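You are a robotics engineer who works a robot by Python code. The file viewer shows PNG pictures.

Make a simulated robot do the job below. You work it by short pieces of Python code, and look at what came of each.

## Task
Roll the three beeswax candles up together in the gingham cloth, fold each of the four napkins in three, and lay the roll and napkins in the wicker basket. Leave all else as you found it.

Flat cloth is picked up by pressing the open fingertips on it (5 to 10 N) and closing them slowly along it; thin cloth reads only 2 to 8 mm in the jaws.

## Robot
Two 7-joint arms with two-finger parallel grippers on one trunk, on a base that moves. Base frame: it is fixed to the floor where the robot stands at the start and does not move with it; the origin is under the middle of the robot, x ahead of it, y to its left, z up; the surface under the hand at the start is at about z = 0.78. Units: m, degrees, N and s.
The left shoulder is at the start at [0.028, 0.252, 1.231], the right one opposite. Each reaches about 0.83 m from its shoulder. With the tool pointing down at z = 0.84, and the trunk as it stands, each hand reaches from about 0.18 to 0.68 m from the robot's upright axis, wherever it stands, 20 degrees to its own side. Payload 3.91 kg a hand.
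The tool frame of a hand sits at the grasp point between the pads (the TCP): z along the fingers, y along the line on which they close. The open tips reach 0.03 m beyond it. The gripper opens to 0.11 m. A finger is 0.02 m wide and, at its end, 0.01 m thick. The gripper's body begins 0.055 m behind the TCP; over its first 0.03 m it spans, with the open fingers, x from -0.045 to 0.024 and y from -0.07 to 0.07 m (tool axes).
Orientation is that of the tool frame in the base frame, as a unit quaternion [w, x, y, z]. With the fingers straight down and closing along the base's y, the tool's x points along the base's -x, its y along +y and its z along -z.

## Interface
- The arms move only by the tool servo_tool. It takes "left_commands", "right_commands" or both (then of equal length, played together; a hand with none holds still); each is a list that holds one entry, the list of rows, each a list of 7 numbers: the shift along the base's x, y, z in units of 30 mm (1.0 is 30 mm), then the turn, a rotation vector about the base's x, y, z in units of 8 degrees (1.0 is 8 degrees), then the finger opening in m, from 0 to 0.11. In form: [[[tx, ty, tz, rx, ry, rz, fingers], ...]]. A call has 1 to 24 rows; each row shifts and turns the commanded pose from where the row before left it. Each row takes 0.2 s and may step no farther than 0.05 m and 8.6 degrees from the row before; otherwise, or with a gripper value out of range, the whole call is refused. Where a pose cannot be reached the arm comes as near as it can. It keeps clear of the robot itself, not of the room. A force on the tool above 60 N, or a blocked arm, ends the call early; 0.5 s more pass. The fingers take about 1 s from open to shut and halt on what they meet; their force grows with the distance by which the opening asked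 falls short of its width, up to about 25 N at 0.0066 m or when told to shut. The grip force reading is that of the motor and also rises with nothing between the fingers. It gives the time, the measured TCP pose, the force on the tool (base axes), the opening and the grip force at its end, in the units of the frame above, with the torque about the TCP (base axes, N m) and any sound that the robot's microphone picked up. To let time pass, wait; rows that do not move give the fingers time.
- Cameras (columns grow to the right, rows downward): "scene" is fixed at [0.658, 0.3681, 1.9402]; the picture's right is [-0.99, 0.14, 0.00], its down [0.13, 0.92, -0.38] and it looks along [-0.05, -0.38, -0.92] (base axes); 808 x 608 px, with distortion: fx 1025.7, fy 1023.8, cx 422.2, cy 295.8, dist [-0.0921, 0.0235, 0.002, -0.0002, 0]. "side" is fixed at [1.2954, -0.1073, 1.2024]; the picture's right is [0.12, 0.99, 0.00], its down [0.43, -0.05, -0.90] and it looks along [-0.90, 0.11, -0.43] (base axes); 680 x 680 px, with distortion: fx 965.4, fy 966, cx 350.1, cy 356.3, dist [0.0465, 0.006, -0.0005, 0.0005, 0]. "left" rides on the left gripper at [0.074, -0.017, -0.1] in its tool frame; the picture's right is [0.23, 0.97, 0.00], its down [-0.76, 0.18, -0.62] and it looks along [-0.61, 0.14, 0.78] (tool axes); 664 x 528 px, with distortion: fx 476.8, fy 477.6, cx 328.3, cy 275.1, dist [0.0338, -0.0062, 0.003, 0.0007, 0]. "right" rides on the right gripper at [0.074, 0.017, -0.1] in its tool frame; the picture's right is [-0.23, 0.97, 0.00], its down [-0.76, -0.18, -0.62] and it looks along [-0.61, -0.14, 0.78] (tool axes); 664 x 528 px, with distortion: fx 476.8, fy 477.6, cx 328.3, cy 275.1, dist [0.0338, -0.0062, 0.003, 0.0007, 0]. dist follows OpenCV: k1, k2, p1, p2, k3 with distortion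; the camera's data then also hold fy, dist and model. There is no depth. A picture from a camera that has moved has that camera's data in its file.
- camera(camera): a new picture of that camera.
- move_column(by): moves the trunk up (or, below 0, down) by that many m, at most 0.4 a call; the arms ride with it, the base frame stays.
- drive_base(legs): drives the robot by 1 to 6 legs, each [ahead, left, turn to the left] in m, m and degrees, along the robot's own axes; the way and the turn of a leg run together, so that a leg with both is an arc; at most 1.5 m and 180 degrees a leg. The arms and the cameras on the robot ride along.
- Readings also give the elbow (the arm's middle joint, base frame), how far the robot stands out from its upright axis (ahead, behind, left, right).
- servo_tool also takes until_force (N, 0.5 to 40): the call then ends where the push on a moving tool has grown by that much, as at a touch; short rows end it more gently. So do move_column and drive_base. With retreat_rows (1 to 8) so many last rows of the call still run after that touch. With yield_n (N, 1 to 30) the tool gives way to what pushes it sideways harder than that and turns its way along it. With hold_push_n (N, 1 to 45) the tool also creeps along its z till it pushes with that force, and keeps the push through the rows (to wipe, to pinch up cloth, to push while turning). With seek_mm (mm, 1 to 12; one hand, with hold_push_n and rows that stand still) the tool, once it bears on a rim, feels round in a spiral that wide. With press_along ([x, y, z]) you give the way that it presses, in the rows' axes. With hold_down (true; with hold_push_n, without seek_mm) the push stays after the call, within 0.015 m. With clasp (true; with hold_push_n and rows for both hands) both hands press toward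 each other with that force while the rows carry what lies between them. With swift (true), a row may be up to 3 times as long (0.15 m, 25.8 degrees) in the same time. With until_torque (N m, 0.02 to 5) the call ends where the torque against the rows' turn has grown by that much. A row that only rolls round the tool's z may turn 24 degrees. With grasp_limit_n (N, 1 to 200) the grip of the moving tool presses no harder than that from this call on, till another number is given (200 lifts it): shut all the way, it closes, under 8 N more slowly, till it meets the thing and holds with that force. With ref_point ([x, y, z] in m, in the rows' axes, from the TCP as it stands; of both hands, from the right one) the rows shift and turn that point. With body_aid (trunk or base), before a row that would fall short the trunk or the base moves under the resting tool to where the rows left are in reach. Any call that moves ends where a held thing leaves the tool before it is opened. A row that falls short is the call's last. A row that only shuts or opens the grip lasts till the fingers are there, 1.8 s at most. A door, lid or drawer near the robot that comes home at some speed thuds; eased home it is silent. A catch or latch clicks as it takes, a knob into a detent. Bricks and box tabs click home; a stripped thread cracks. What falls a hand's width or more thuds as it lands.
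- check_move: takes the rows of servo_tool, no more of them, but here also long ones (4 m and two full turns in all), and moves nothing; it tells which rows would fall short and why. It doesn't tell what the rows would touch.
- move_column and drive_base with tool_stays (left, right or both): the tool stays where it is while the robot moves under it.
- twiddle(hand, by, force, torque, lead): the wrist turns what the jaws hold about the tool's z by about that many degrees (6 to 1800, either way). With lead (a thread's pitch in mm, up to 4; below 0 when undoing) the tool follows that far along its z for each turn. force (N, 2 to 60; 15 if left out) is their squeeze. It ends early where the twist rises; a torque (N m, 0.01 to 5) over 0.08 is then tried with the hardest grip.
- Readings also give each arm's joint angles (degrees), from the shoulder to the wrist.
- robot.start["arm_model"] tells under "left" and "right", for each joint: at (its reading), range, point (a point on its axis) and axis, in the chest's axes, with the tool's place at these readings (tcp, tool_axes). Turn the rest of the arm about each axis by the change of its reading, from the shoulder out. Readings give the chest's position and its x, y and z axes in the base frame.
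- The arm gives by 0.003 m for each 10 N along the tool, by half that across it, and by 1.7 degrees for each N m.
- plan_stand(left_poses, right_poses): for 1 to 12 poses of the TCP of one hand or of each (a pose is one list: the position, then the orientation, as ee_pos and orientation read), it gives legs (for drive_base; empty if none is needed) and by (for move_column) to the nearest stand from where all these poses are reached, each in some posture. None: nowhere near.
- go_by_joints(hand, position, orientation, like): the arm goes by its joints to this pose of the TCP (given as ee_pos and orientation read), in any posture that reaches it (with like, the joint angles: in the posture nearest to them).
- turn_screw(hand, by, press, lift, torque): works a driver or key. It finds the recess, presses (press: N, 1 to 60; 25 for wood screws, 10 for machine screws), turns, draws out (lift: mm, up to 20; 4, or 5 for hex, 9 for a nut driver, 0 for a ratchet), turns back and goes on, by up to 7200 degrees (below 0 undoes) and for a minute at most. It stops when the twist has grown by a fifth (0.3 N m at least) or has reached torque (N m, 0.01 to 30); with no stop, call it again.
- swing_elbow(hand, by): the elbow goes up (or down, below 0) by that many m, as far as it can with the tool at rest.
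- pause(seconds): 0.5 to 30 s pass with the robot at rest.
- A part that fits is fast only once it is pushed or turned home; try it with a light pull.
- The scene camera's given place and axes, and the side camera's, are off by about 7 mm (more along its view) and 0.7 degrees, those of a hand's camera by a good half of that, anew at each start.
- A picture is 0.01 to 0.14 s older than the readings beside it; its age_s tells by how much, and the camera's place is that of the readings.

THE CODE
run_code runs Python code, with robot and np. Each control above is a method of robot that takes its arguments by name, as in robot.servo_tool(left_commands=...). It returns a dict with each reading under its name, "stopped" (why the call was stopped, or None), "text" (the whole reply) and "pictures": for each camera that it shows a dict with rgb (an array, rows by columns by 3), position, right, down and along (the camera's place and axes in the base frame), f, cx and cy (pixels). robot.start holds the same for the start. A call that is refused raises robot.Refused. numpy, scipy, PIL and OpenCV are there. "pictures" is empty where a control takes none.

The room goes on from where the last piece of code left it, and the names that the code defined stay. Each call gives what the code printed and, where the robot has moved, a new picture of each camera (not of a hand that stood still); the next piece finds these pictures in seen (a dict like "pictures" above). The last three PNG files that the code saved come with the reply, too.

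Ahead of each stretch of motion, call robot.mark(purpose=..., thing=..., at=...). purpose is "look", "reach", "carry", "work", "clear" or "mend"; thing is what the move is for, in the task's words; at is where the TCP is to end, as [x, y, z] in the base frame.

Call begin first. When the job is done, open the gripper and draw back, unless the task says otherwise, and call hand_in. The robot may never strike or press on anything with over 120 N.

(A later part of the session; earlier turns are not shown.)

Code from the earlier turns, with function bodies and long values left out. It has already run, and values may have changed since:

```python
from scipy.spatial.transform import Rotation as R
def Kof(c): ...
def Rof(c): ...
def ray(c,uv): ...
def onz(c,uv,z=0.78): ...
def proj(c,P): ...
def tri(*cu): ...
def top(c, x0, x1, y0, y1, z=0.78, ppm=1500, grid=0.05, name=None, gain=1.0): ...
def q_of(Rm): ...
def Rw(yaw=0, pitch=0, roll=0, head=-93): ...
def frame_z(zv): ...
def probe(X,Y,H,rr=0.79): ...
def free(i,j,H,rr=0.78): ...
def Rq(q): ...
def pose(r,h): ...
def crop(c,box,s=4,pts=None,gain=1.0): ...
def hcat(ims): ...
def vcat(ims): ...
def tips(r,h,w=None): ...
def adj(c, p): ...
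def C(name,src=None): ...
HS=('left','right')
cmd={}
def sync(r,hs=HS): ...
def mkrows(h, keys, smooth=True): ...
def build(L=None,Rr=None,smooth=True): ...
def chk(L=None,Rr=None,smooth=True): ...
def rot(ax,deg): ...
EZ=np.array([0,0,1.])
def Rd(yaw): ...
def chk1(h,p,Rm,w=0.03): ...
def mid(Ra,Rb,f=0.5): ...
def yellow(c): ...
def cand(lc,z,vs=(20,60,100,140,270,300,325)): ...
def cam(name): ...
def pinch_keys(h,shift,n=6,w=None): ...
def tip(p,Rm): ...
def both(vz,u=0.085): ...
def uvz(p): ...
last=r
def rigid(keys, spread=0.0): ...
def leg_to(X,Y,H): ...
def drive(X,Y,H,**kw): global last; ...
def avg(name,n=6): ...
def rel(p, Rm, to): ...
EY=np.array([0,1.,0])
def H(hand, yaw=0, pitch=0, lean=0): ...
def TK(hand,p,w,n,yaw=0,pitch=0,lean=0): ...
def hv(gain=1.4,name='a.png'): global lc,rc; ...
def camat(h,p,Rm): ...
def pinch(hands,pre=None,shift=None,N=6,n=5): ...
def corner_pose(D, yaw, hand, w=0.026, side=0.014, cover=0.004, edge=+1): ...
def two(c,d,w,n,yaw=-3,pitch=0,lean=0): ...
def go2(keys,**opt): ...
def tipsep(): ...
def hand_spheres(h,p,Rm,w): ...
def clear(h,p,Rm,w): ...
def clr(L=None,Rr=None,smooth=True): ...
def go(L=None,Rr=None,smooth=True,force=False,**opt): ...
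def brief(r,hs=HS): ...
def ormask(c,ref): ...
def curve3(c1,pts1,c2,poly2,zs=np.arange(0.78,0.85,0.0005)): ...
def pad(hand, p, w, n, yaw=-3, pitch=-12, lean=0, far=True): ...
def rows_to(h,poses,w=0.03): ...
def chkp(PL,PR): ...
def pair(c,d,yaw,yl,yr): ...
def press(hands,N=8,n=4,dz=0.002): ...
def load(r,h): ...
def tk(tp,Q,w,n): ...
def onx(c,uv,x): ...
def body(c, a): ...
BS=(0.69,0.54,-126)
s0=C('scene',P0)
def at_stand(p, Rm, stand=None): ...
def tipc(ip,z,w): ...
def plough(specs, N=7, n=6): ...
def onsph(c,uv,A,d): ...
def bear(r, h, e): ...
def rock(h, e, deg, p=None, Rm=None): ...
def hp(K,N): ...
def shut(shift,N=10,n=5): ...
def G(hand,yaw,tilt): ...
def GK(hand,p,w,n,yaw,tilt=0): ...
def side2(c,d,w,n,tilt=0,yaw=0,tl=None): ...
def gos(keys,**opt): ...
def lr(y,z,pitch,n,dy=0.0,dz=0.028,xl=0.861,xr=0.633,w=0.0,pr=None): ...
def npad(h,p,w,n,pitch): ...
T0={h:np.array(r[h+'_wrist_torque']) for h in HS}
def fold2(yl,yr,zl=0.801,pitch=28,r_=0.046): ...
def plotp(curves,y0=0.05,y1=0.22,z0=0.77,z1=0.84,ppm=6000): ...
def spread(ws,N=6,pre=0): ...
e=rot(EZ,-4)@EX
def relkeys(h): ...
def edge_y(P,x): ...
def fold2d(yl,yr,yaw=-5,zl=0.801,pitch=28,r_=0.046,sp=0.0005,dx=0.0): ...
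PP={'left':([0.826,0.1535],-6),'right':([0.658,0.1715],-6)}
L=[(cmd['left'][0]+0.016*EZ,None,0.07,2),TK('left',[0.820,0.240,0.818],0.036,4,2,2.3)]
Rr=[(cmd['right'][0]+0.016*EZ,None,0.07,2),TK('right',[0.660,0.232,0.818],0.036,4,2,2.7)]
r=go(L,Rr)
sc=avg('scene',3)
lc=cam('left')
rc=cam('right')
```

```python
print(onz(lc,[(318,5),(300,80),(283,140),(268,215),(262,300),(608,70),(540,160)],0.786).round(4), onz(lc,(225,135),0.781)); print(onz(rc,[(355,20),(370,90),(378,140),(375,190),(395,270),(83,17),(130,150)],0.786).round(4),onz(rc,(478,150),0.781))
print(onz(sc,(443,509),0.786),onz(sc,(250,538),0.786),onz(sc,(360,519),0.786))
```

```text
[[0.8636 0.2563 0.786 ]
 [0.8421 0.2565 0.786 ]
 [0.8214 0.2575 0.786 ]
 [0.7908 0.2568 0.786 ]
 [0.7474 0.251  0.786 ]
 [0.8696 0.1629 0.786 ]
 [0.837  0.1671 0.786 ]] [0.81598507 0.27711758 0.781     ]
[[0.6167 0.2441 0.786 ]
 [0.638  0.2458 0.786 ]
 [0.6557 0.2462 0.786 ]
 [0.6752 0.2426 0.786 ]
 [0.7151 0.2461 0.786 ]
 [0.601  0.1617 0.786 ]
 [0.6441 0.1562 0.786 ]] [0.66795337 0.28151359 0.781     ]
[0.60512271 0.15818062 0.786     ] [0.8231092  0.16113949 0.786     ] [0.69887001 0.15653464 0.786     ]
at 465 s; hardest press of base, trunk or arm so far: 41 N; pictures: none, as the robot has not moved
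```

```python
sync(last); cmd['left'][2]=cmd['right'][2]=0.036
def carry_grasp(GF,yaw):
    nv=rot(EZ,yaw)@EY; K={}
    for h in HS:
        f,w,pt=GF[h]; c=f+nv*(0.0045-w/2); K[h]=[TK(h,c+0.7855*EZ,w,3,yaw,pt)]
    r=go(K['left'],K['right'])
    for h in HS: T0[h]=np.array(last[h+'_wrist_torque'])
    r=press(HS,8,3)
    for h in HS: print(h,bear(r,h,nv))
    return nv
GF={'left':(np.array([0.823,0.2575,0]),0.034,2.6),'right':(np.array([0.657,0.2455,0]),0.034,3.0)}
nv=carry_grasp(GF,4)
hv(2.0,'a.png')
```

```text
left [0.823, 0.2465, 0.8153] w 0.0357 gf 0.1 F [-0.8, -0.5, 0.0] elb [1.1, 0.23, 1.14] q [76, 26, -116, 112, 55, -68, 14]
  right [0.6572, 0.2353, 0.8157] w 0.0328 gf 0.0 F [0.5, 0.1, 0.5] elb [0.36, 0.3, 1.06] q [57, 25, -92, 107, 47, -82, -10]
  t 466.2 
  wall 1.5
  left [0.8232, 0.2481, 0.811] w 0.0333 gf 1.3 F [2.4, -0.1, 12.7] elb [1.1, 0.24, 1.14] q [75, 26, -116, 112, 55, -68, 14]
  right [0.6569, 0.2349, 0.8102] w 0.0327 gf 0.1 F [-1.0, -0.7, 11.9] elb [0.36, 0.3, 1.06] q [57, 25, -92, 106, 47, -82, -11]
  t 467.4 
  wall 3.1
left F [ 2.4 -0.1 12.7] T [ 0.17 -0.17 -0.04] load at dx,dy 0.0077 0.0136
right F [-1.  -0.7 11.9] T [0.2  0.21 0.01] load at dx,dy -0.0151 0.0186
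left 0.006695277427667516
right 0.019950667477683356
at 467 s; hardest press of base, trunk or arm so far: 41 N; pictures: scene, right, left, side, a.png
```

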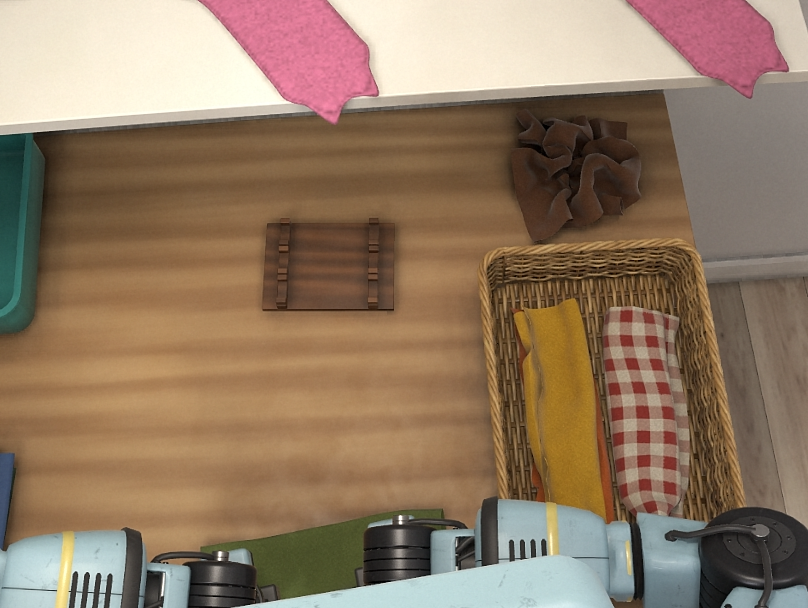

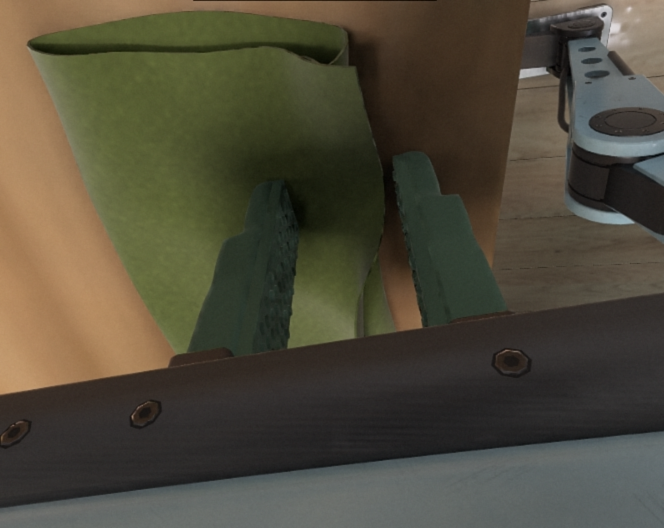

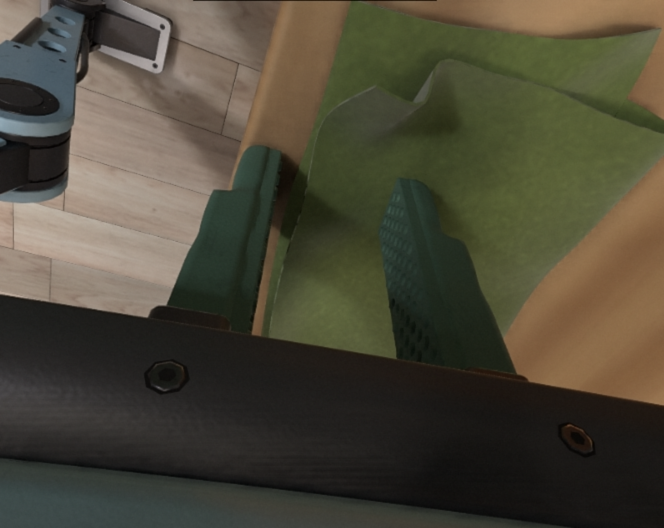

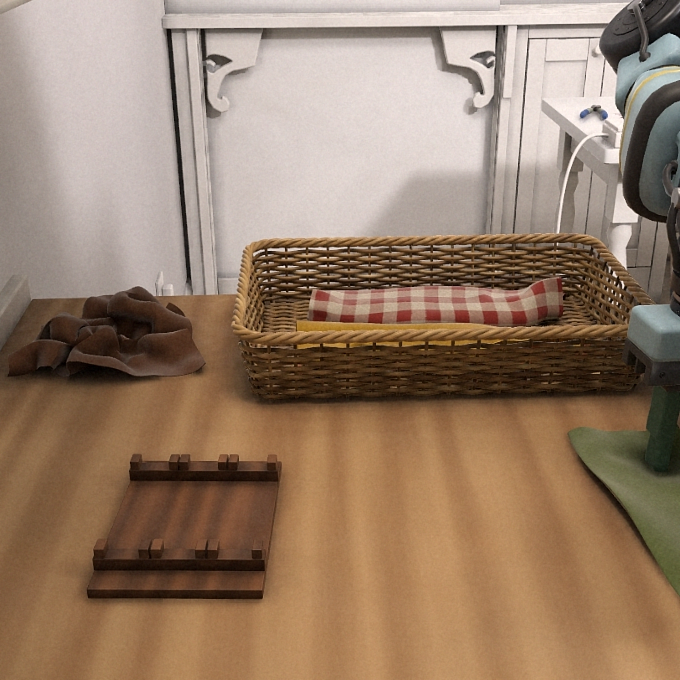

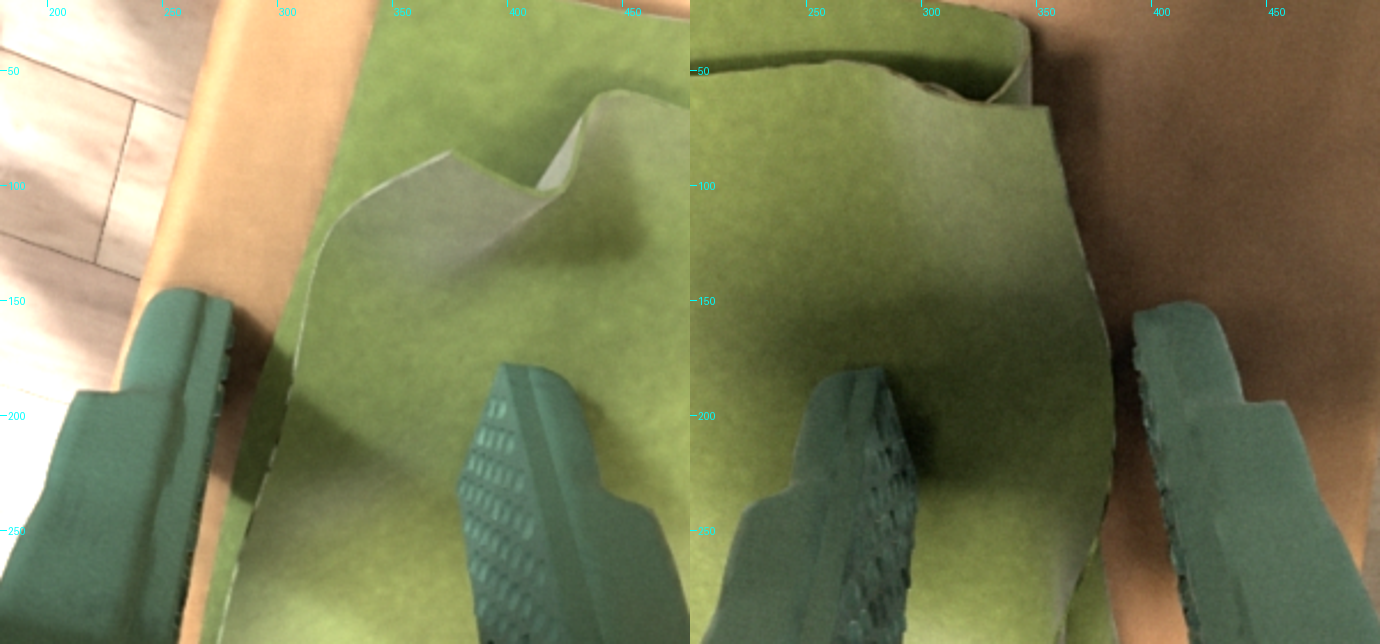

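```python
def carry_close(GF,nv,tilt={}):
    K={}
    for h in HS:
        f,w,pt=GF[h]; p,Rm,_=cmd[h]
        if h in tilt: p,Rm=rock(h,nv,tilt[h])
        s=-nv*(w/2-0.002)
        K[h]=[(p+s*(w-0.008)/(w-0.004),Rm,0.008,6),(p+s,None,0.0,1),(None,None,0.0,2)]
    return hp(K,9)
r=carry_close(GF,nv,{'right':-0.9})
hv(2.0,'a.png')
```

```text
left [0.8226, 0.2329, 0.8115] w 0.0025 gf 17.7 F [-2.4, 1.1, 5.9] elb [1.1, 0.23, 1.14] q [76, 26, -115, 110, 56, -66, 11]
  right [0.6605, 0.2214, 0.8103] w 0.0074 gf 4.2 F [1.8, 2.4, 9.7] elb [0.37, 0.3, 1.06] q [58, 24, -92, 103, 49, -81, -13]
  t 469.4 
  wall 6.5
at 469 s; hardest press of base, trunk or arm so far: 41 N; pictures: scene, right, left, side, a.png
```

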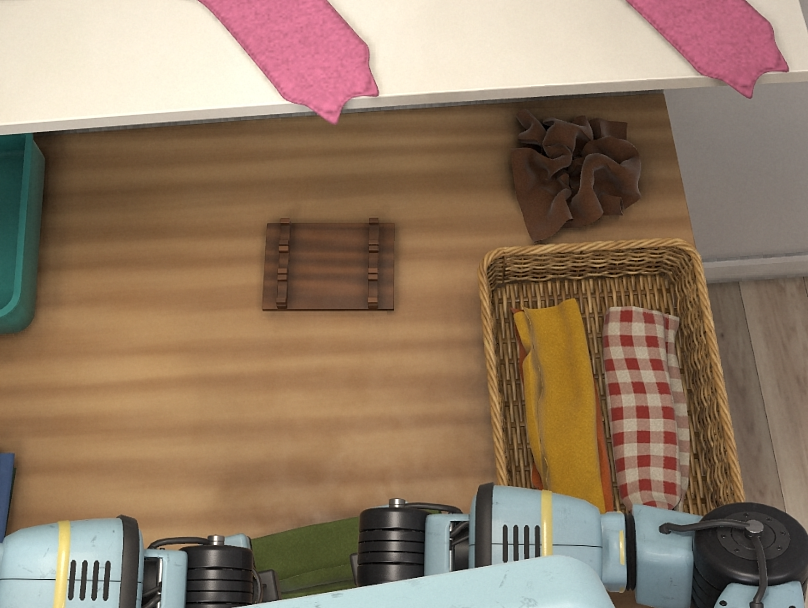

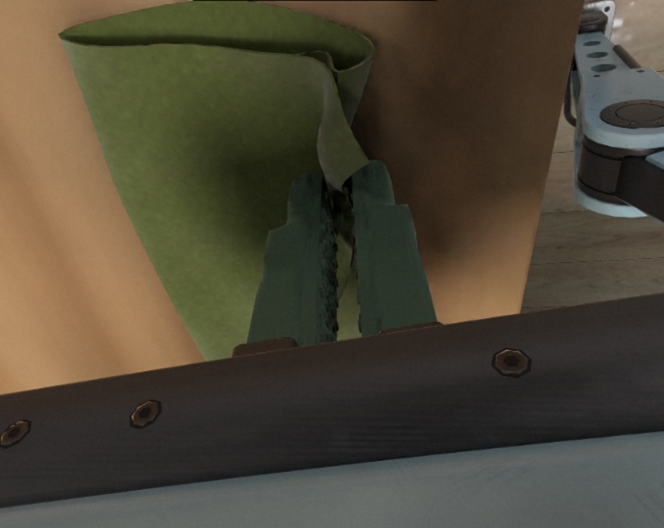

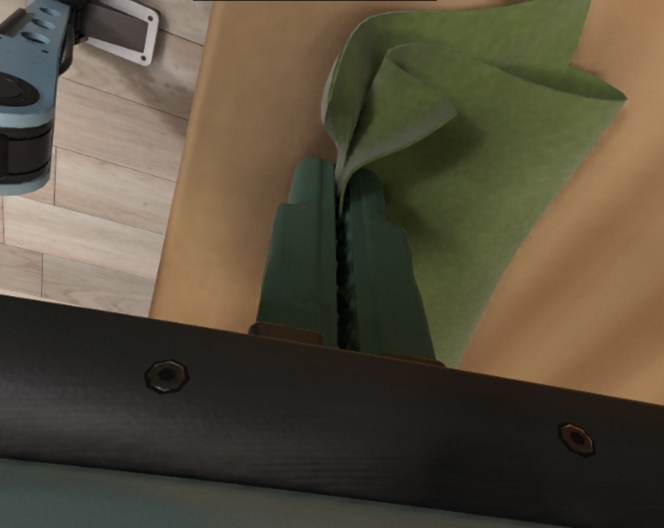

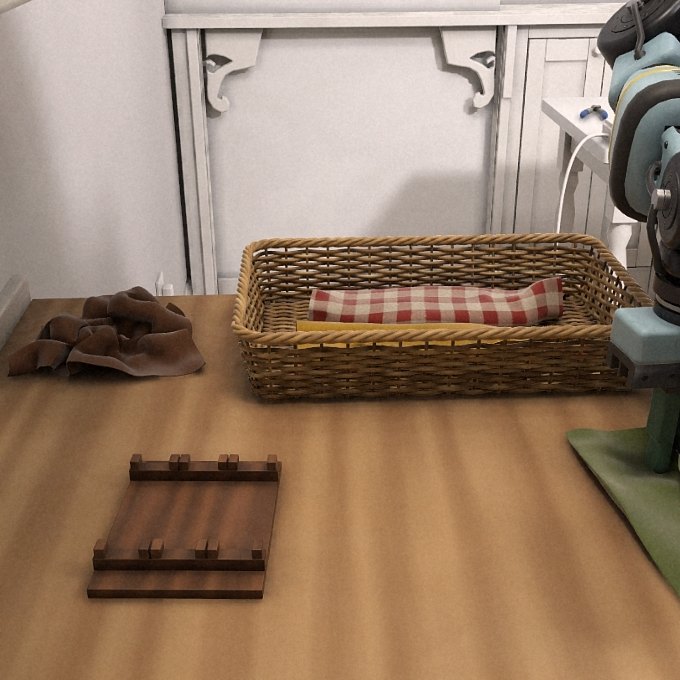

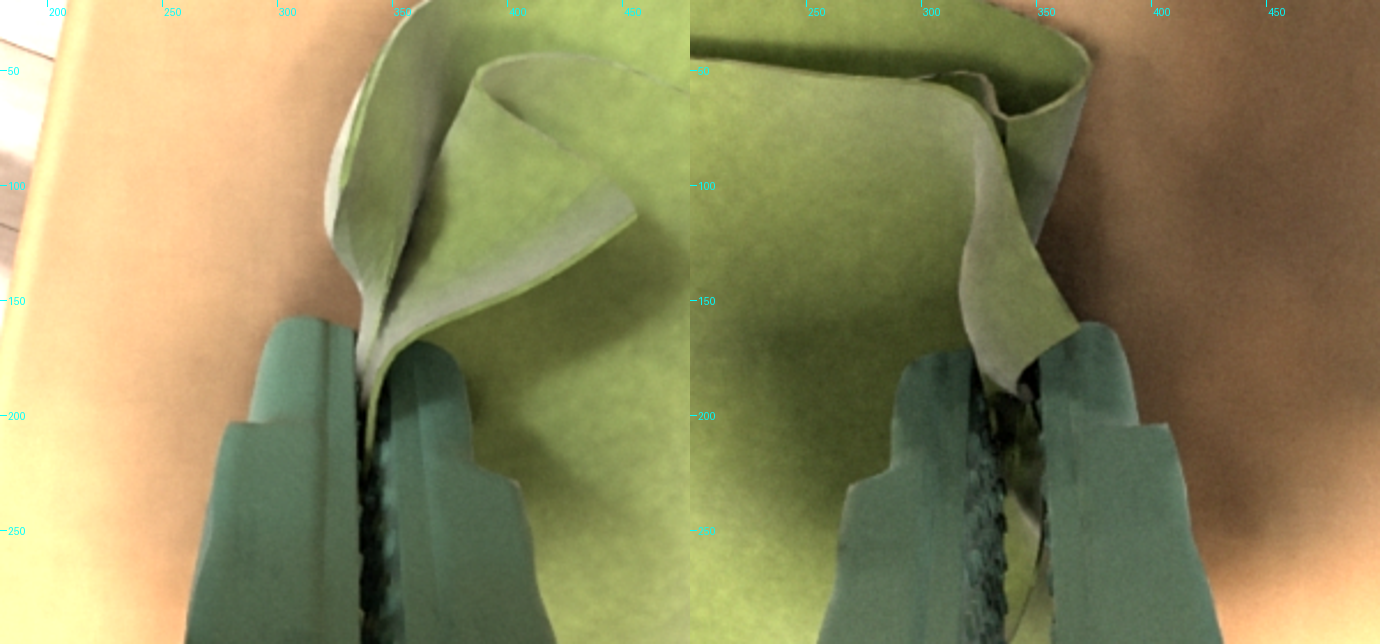

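```python
robot.mark(purpose='carry',thing='green napkin',at=[0.465,0.16,0.845])
c0=(cmd['left'][0]+cmd['right'][0])/2
L,Rr=rigid([([c0[0],c0[1],c0[2]+0.003],0,2),([c0[0]+0.002,c0[1]-0.02,0.85],-1,2),([c0[0]+0.010,c0[1]-0.065,0.925],-10,3)])
r=go(L,Rr,smooth=False)
sd=cam('side'); hv(2.0,'a.png')
print(tipsep())
```

```text
off left [ 2.  -1.6 -2.2] 0.6
  off right [-1.7 -2.5 -0.6] 0.5
  left [0.8344, 0.1521, 0.924] w 0.0024 gf 17.2 F [-1.2, -0.7, 0.0] elb [1.12, 0.22, 1.22] q [91, 30, -109, 109, 75, -71, -11]
  right [0.669, 0.1681, 0.9232] w 0.0025 gf 24.8 F [1.1, -0.1, 0.0] elb [0.37, 0.26, 1.11] q [67, 22, -82, 105, 61, -94, -6]
  t 472.0 
  wall 8.6
([array([0.83439123, 0.15077845, 0.89402912]), array([0.66876637, 0.16703097, 0.89321996])], np.float64(0.16642233232927386))
at 472 s; hardest press of base, trunk or arm so far: 41 N; pictures: scene, right, left, side, a.png
```

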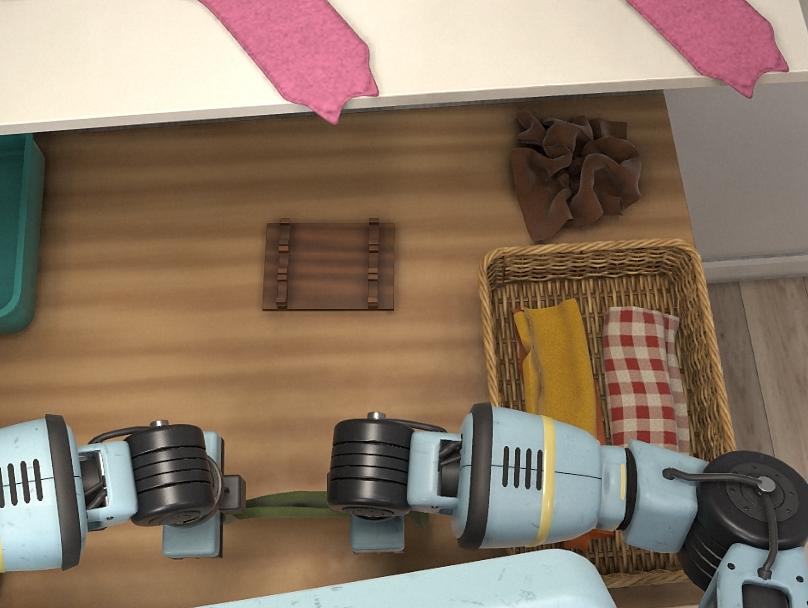

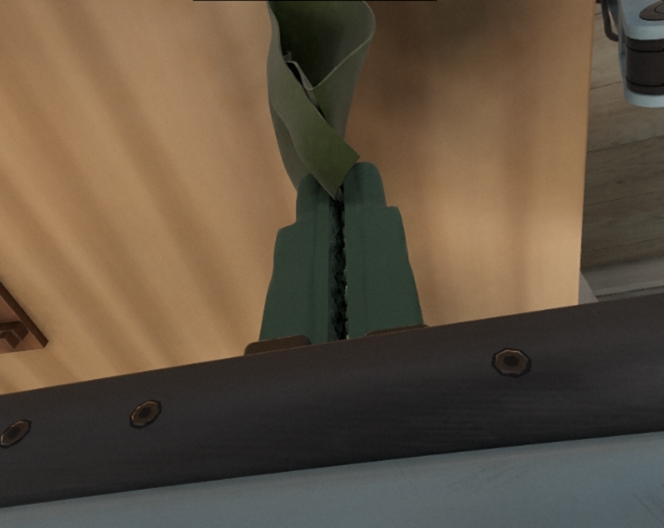

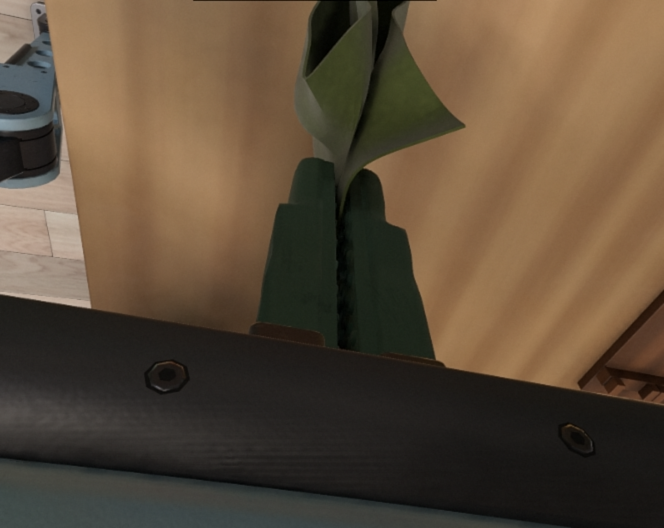

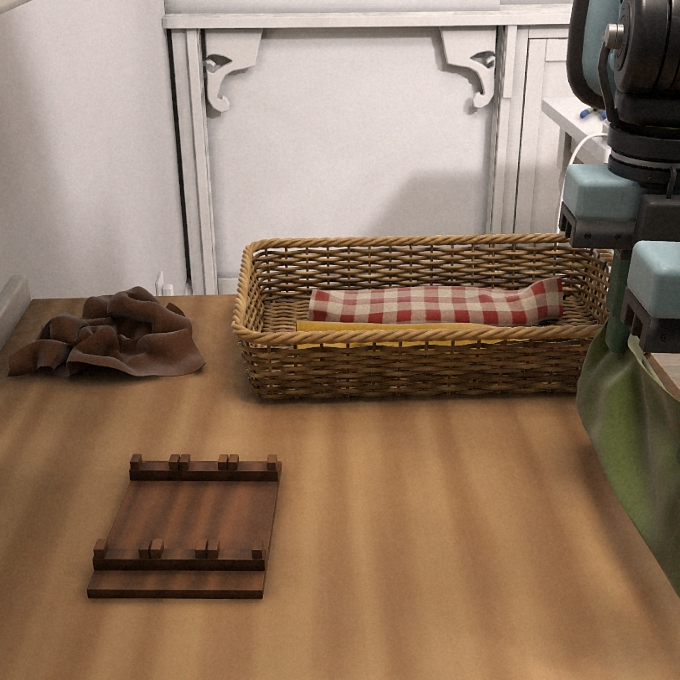

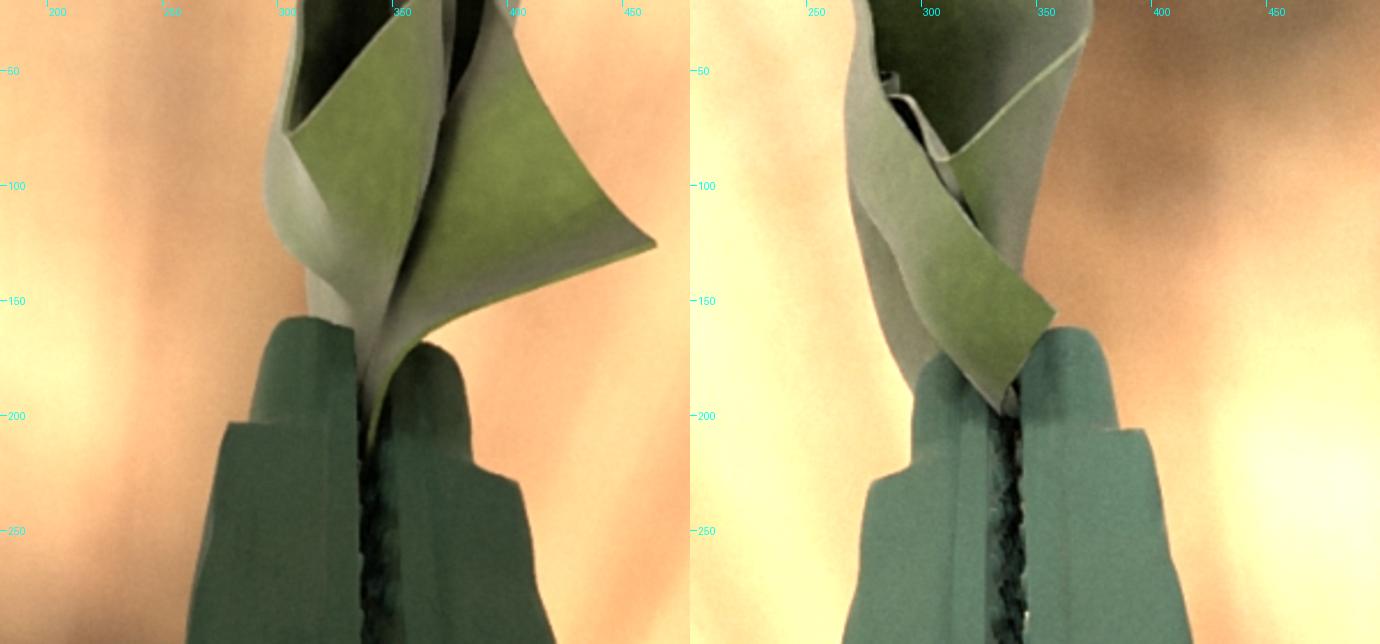

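```python
L,Rr=rigid([([0.775,0.095,0.990],-31,6)])
r=go(L,Rr,smooth=False)
r=drive(*BS)
t,d=tipsep(); a0=np.degrees(np.arctan2(*(t[0]-t[1])[[1,0]])); print(t,d,a0)
for h in HS: cmd[h][2]=0.0
sd=cam('side'); print(onx(sd,(560,250),0.44))
crop(sd,(330,100,680,400),3,None,1.5).save('a.png')
```

```text
off left [ 1.9 -1.5 -2. ] 0.8
  off right [-2.  -2.  -0.7] 0.1
  left [0.8418, 0.0447, 0.9892] w 0.0024 gf 17.8 F [-0.9, -0.5, 0.0] elb [1.1, 0.21, 1.25] q [97, 27, -104, 89, 89, -74, -62]
  right [0.7081, 0.1418, 0.9881] w 0.0025 gf 25.0 F [0.8, -0.4, -0.1] elb [0.42, 0.24, 1.14] q [74, 14, -77, 99, 67, -100, 25]
  t 473.9 
  wall 6.5
  left [0.5025, 0.0751, 0.9889] w 0.0024 gf 17.6 F [-1.0, 0.2, -0.1] elb [0.81, 0.06, 1.25] q [97, 27, -104, 89, 89, -74, -63]
  right [0.4466, 0.2308, 0.9882] w 0.0025 gf 24.9 F [0.5, -0.8, -0.1] elb [0.26, 0.47, 1.14] q [74, 14, -77, 99, 67, -100, 25]
  t 476.0 
  base [0.6848, 0.5393, -126.2] wall 8.8
[array([0.50129912, 0.07455895, 0.95892893]), array([0.4456374 , 0.2303836 , 0.95821834])] 0.16546919962617235 -70.34289760090114
[0.44       0.19799064 0.89294038]
at 476 s; hardest press of base, trunk or arm so far: 41 N; pictures: scene, right, left, side, a.png
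```

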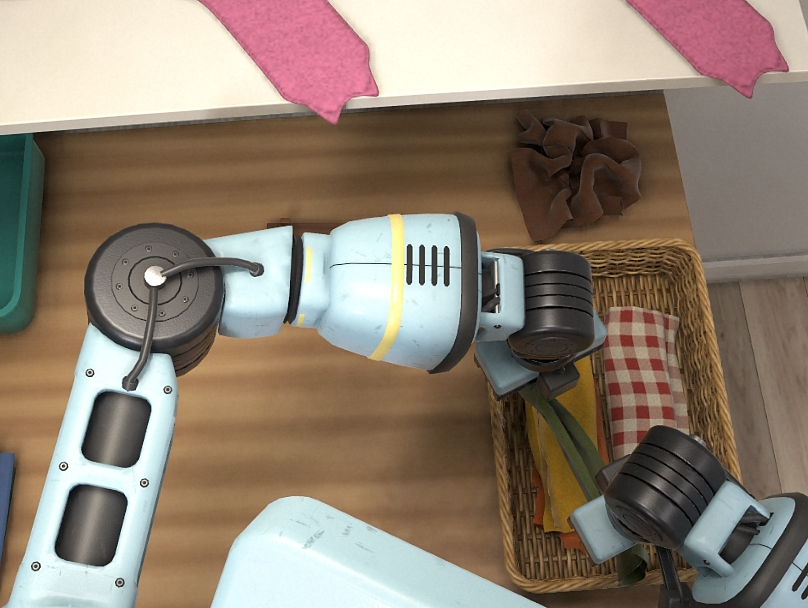

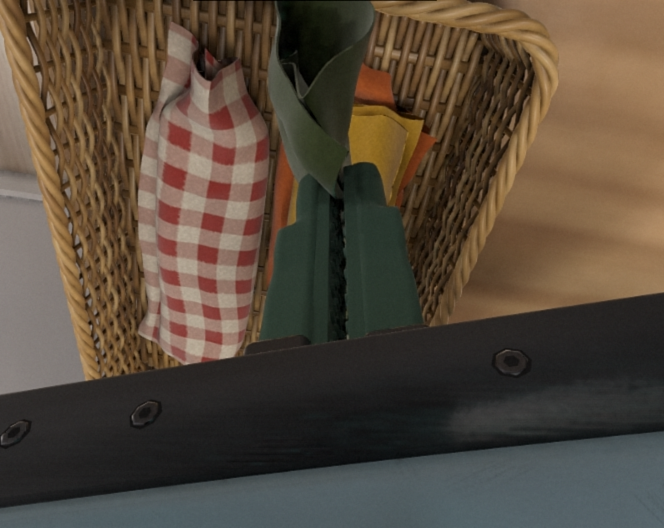

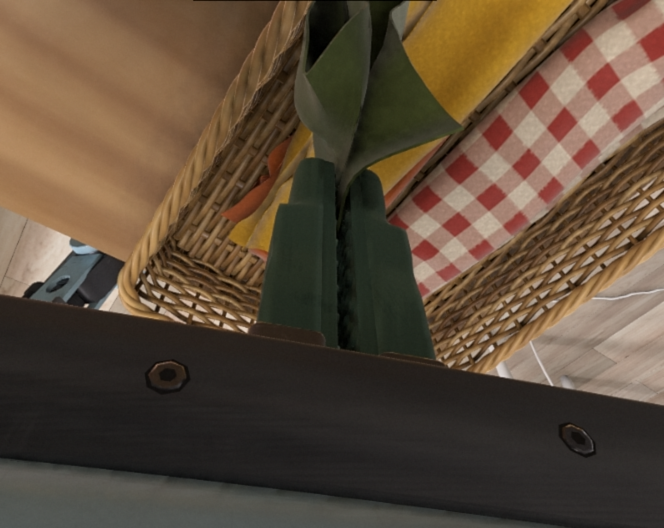

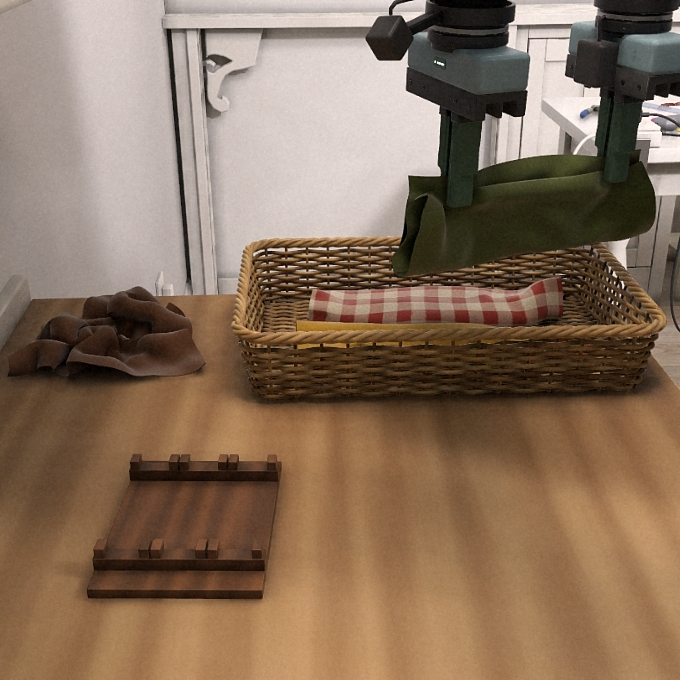

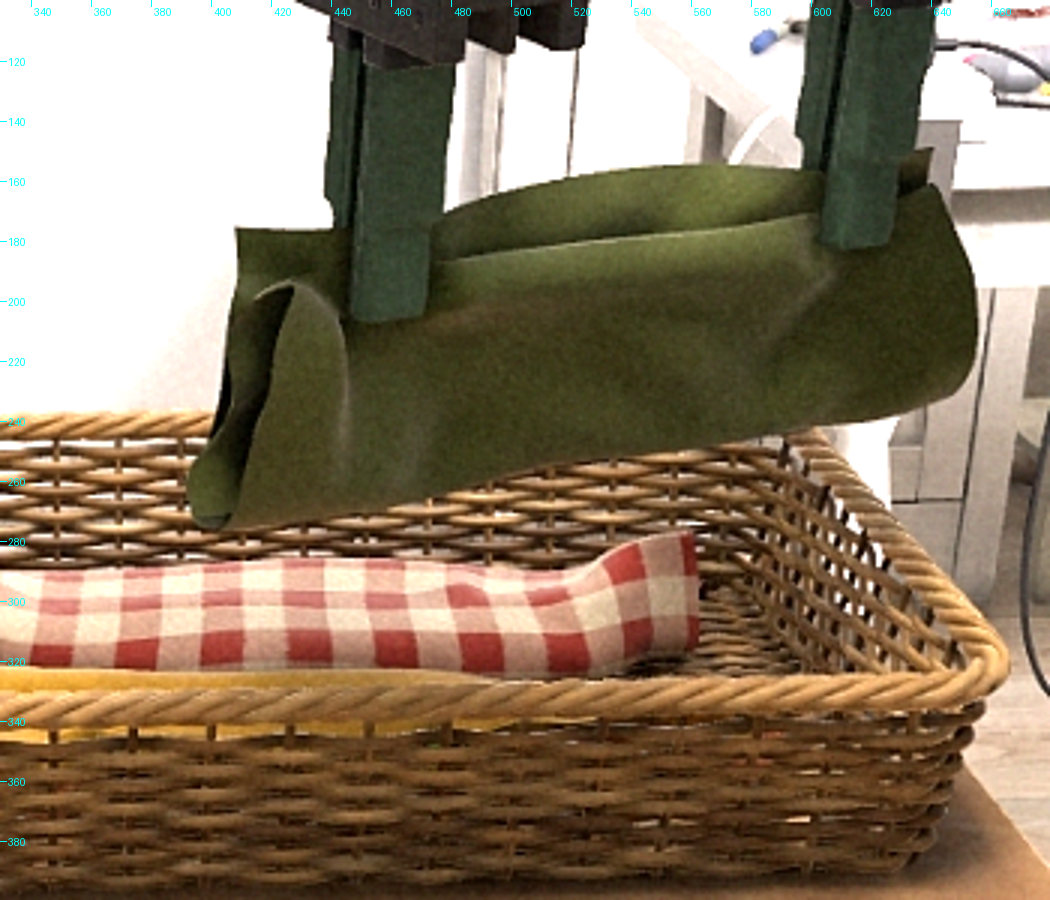

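```python
da=-94-a0
L,Rr=rigid([([0.436,0.092,0.970],da*.85,4),([0.417,0.081,0.925],da,3),([0.418,0.081,0.899],da,2),([0.440,0.080,0.882],da,2),([0.459,0.079,0.861],da,2),([0.467,0.078,0.843],da,2)])
chk(L,Rr,False); print(clr(L,Rr,False))
r=go(L,Rr,smooth=False)
sd=cam('side'); lc=cam('left'); rc=cam('right')
hcat([crop(lc,(100,0,600,330),1.6,None,1.8),crop(rc,(80,0,580,330),1.6,None,1.8)]).save('a.png')
```

```text
check: every row is in reach
{'left': [0.032, 0.05, 0.114], 'right': [0.032, 0.211, 0.114]}
  off left [-0.8  0.1  2.4] 0.1
  off right [-0.5 -0.4  2.6] 0.2
  left [0.4606, -0.0044, 0.8457] w 0.0024 gf 17.6 F [-1.2, 0.1, 0.1] elb [0.73, 0.12, 1.16] q [80, 10, -103, 42, 90, -64, -115]
  right [0.4721, 0.1601, 0.8452] w 0.0025 gf 24.9 F [0.3, -0.5, -0.1] elb [0.35, 0.44, 1.08] q [64, -2, -82, 65, 55, -85, 35]
  t 480.5 
  wall 19.0
at 481 s; hardest press of base, trunk or arm so far: 41 N; pictures: scene, right, left, side, a.png
```

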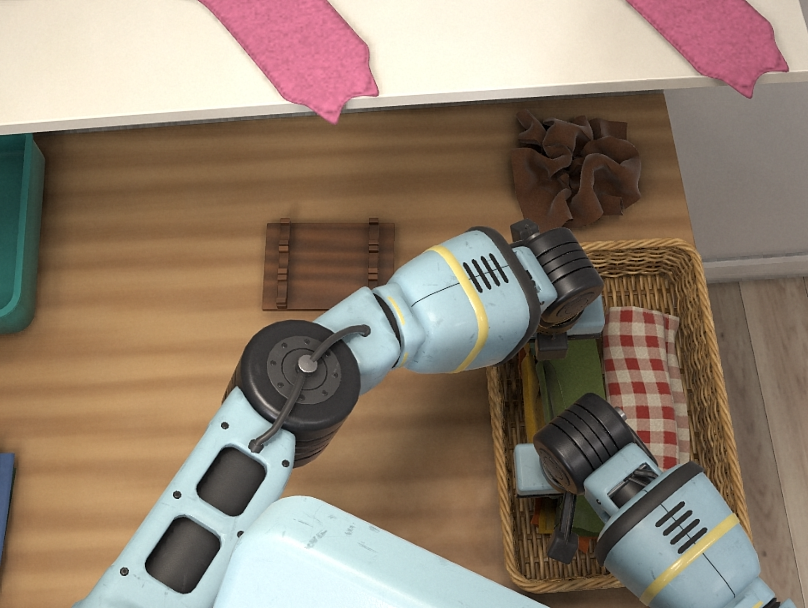

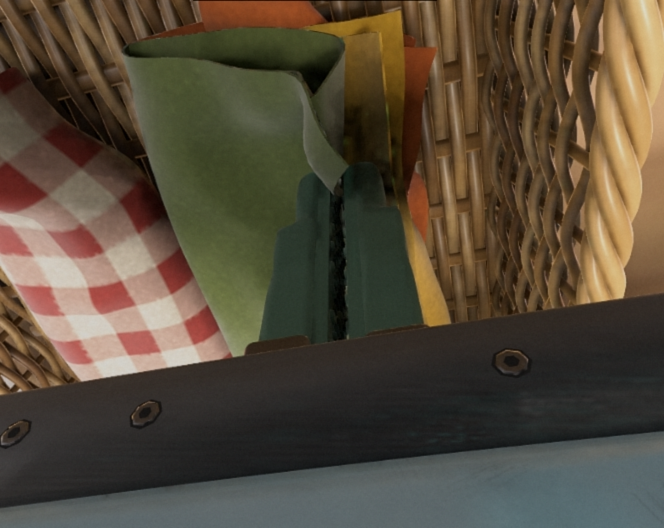

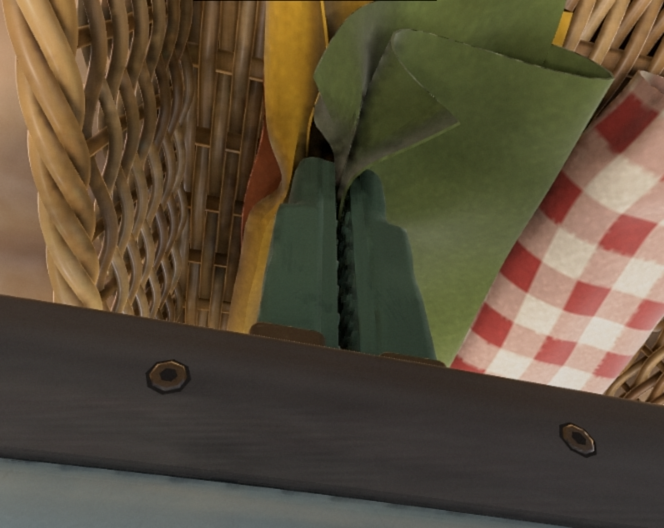

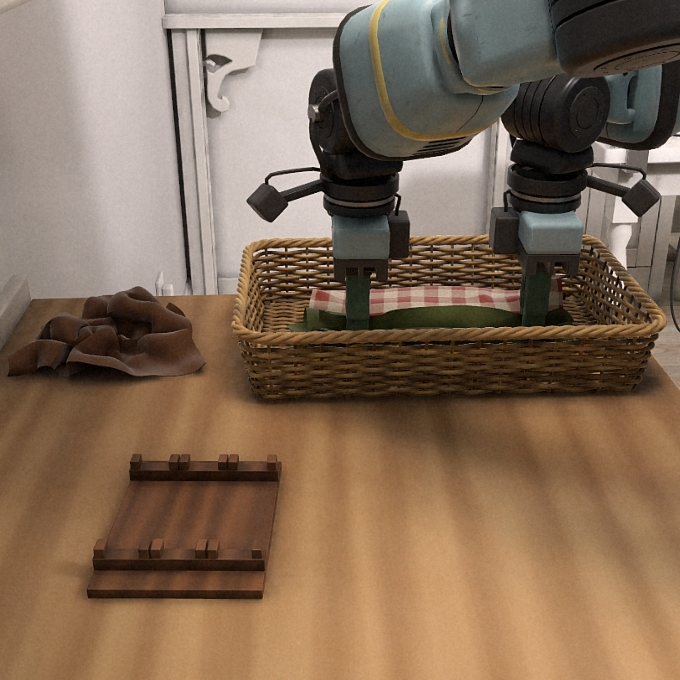

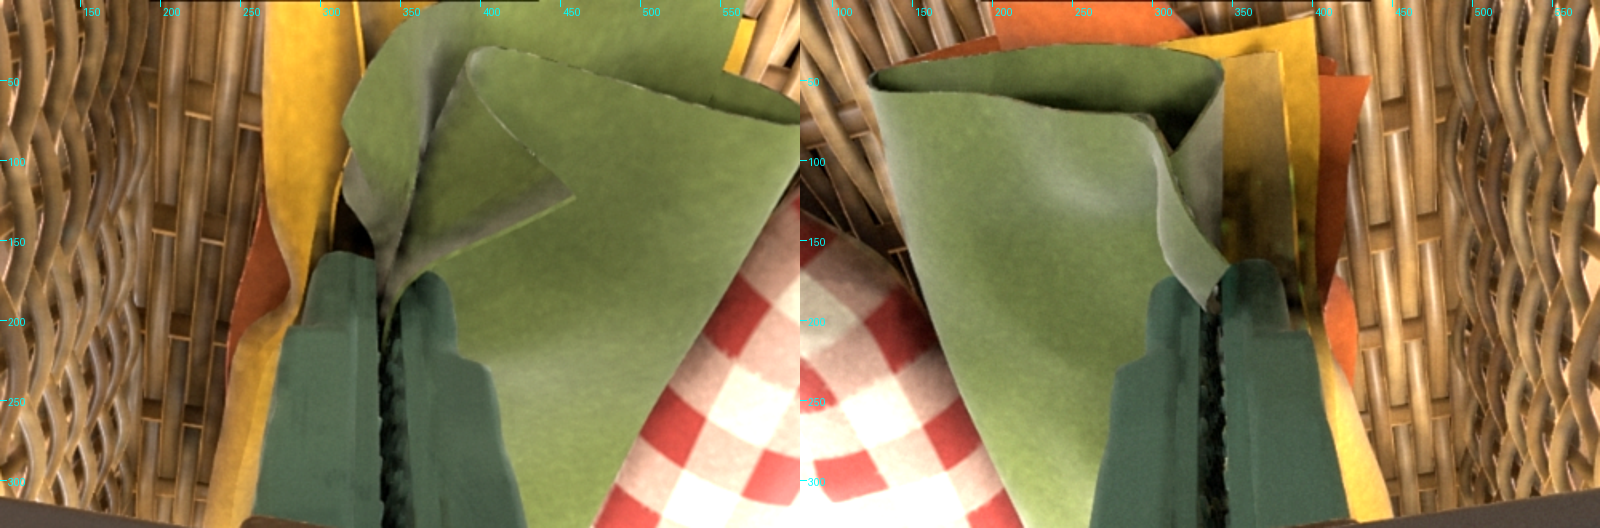

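```python
robot.mark(purpose='clear',thing='green napkin',at=[0.49,0.09,0.935])
def relkeys(h,m=0.028,top=0.088):
    p=cmd[h][0]
    return [(p+e*0.009,None,0.022,2),(p+e*(m-0.009)+0.003*EZ,None,0.018,2),(p+e*m+0.014*EZ,None,0.013,2),(p+e*(m+0.004)+0.044*EZ,None,0.013,2),(p+e*(m+0.004)+np.array([0,0.01,top]),None,0.02,3)]
print(clr(relkeys('left'),relkeys('right')))
r=go(relkeys('left'),relkeys('right'))
sd=cam('side'); lc=cam('left'); rc=cam('right')
```

```text
{'left': [0.003, 0.063, 0.114], 'right': [0.003, 0.219, 0.114]}
  off left [-0.9 -0.1  2.8] 0.1
  off right [-0.2 -0.5  2.6] 0.4
  left [0.4924, 0.0031, 0.9341] w 0.0204 gf 0.1 F [-1.1, -0.2, -0.1] elb [0.79, 0.08, 1.21] q [90, 23, -103, 68, 90, -70, -103]
  right [0.5044, 0.1678, 0.9332] w 0.0198 gf 0.2 F [0.3, -0.4, 0.2] elb [0.34, 0.42, 1.11] q [68, -2, -78, 78, 58, -96, 43]
  t 483.6 
  wall 10.3
at 484 s; hardest press of base, trunk or arm so far: 41 N; pictures: scene, right, left, side
```

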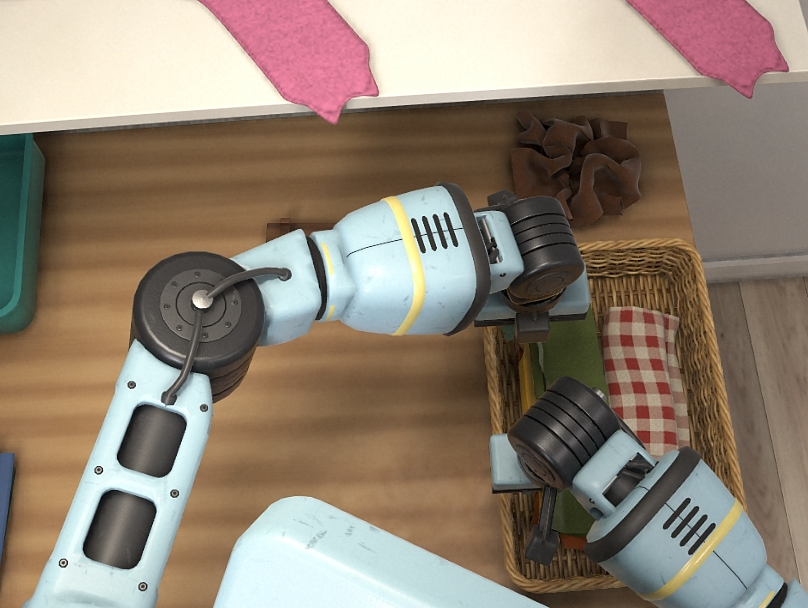

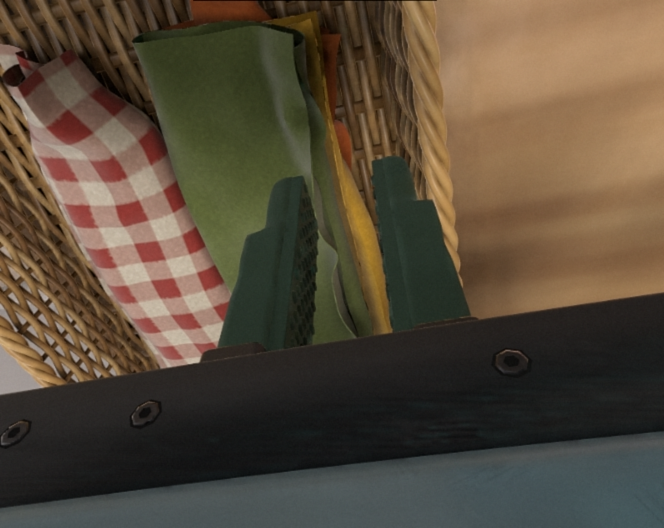

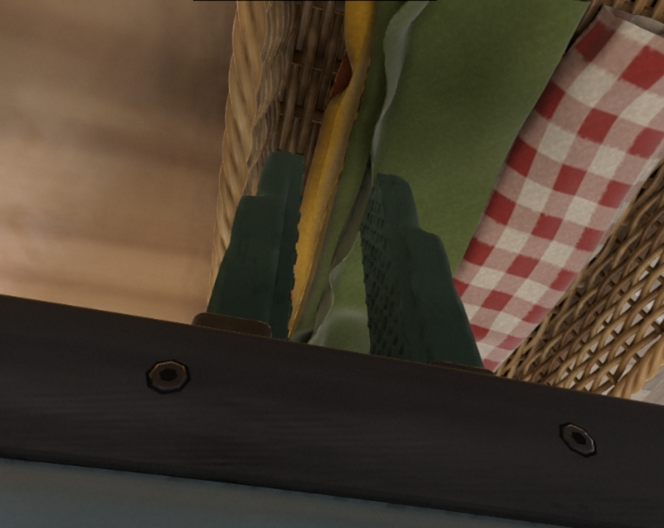

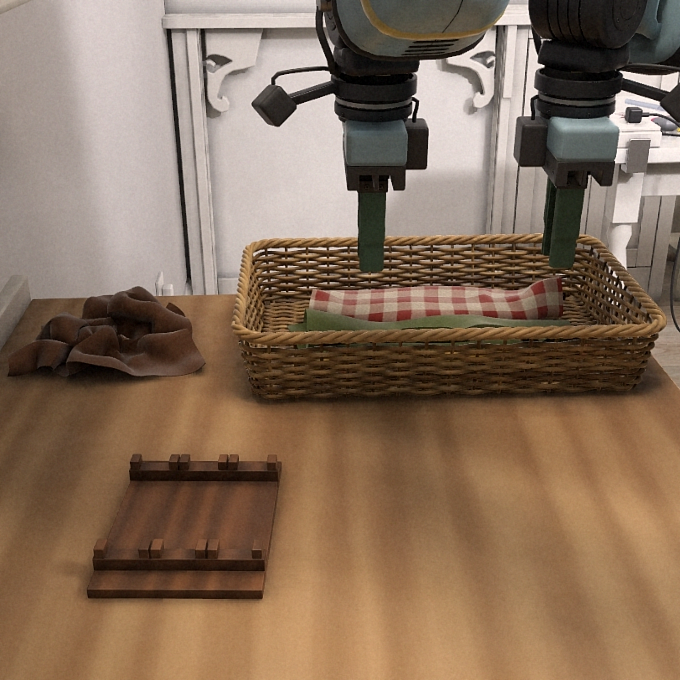

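```python
sd=avg('side',6); crop(sd,(0,270,240,400),6,None,2.0).save('a.png')
print(onz(s0,[(534,242),(519,200),(511,150),(560,225),(571,218)],0.79).round(4))
for yaw in (-94,-100,-80,90):
  for y in (-0.172,-0.18,-0.19):
    Rm=H('left',yaw); p=tip([0.437,y,0.783],Rm); print(yaw,y,np.round(clear('left',p,Rm,0.036),4))
def q7(Rm): 
    q=R.from_matrix(Rm).as_quat(); return [float(q[3]),*map(float,q[:3])]
Rm=H('left',-94)
print(robot.plan_stand(left_poses=[[0.437,-0.182,0.812,*q7(Rm)],[0.45,-0.17,0.915,*q7(Rm)]]))
```

```text
[[ 0.4453 -0.153   0.79  ]
 [ 0.4534 -0.2135  0.79  ]
 [ 0.4509 -0.2868  0.79  ]
 [ 0.4087 -0.1718  0.79  ]
 [ 0.3931 -0.1795  0.79  ]]
-94 -0.172 [0.0151 0.117  0.086 ]
-94 -0.18 [0.0208 0.117  0.086 ]
-94 -0.19 [0.0288 0.117  0.086 ]
-100 -0.172 [0.0152 0.117  0.086 ]
-100 -0.18 [0.0209 0.117  0.086 ]
-100 -0.19 [0.0289 0.117  0.086 ]
-80 -0.172 [0.0157 0.117  0.086 ]
-80 -0.18 [0.0215 0.117  0.086 ]
-80 -0.19 [0.0296 0.117  0.086 ]
90 -0.172 [0.0296 0.117  0.086 ]
90 -0.18 [0.0345 0.117  0.086 ]
90 -0.19 [0.0331 0.117  0.086 ]
{'stopped': None, 'text': 'legs: [[0.15, 0.0, 0.0]]\nby: -0.2', 'legs': [[0.15, 0.0, 0.0]], 'by': -0.2, 'pictures': {}}
at 484 s; hardest press of base, trunk or arm so far: 41 N; pictures: scene, side, a.png
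```

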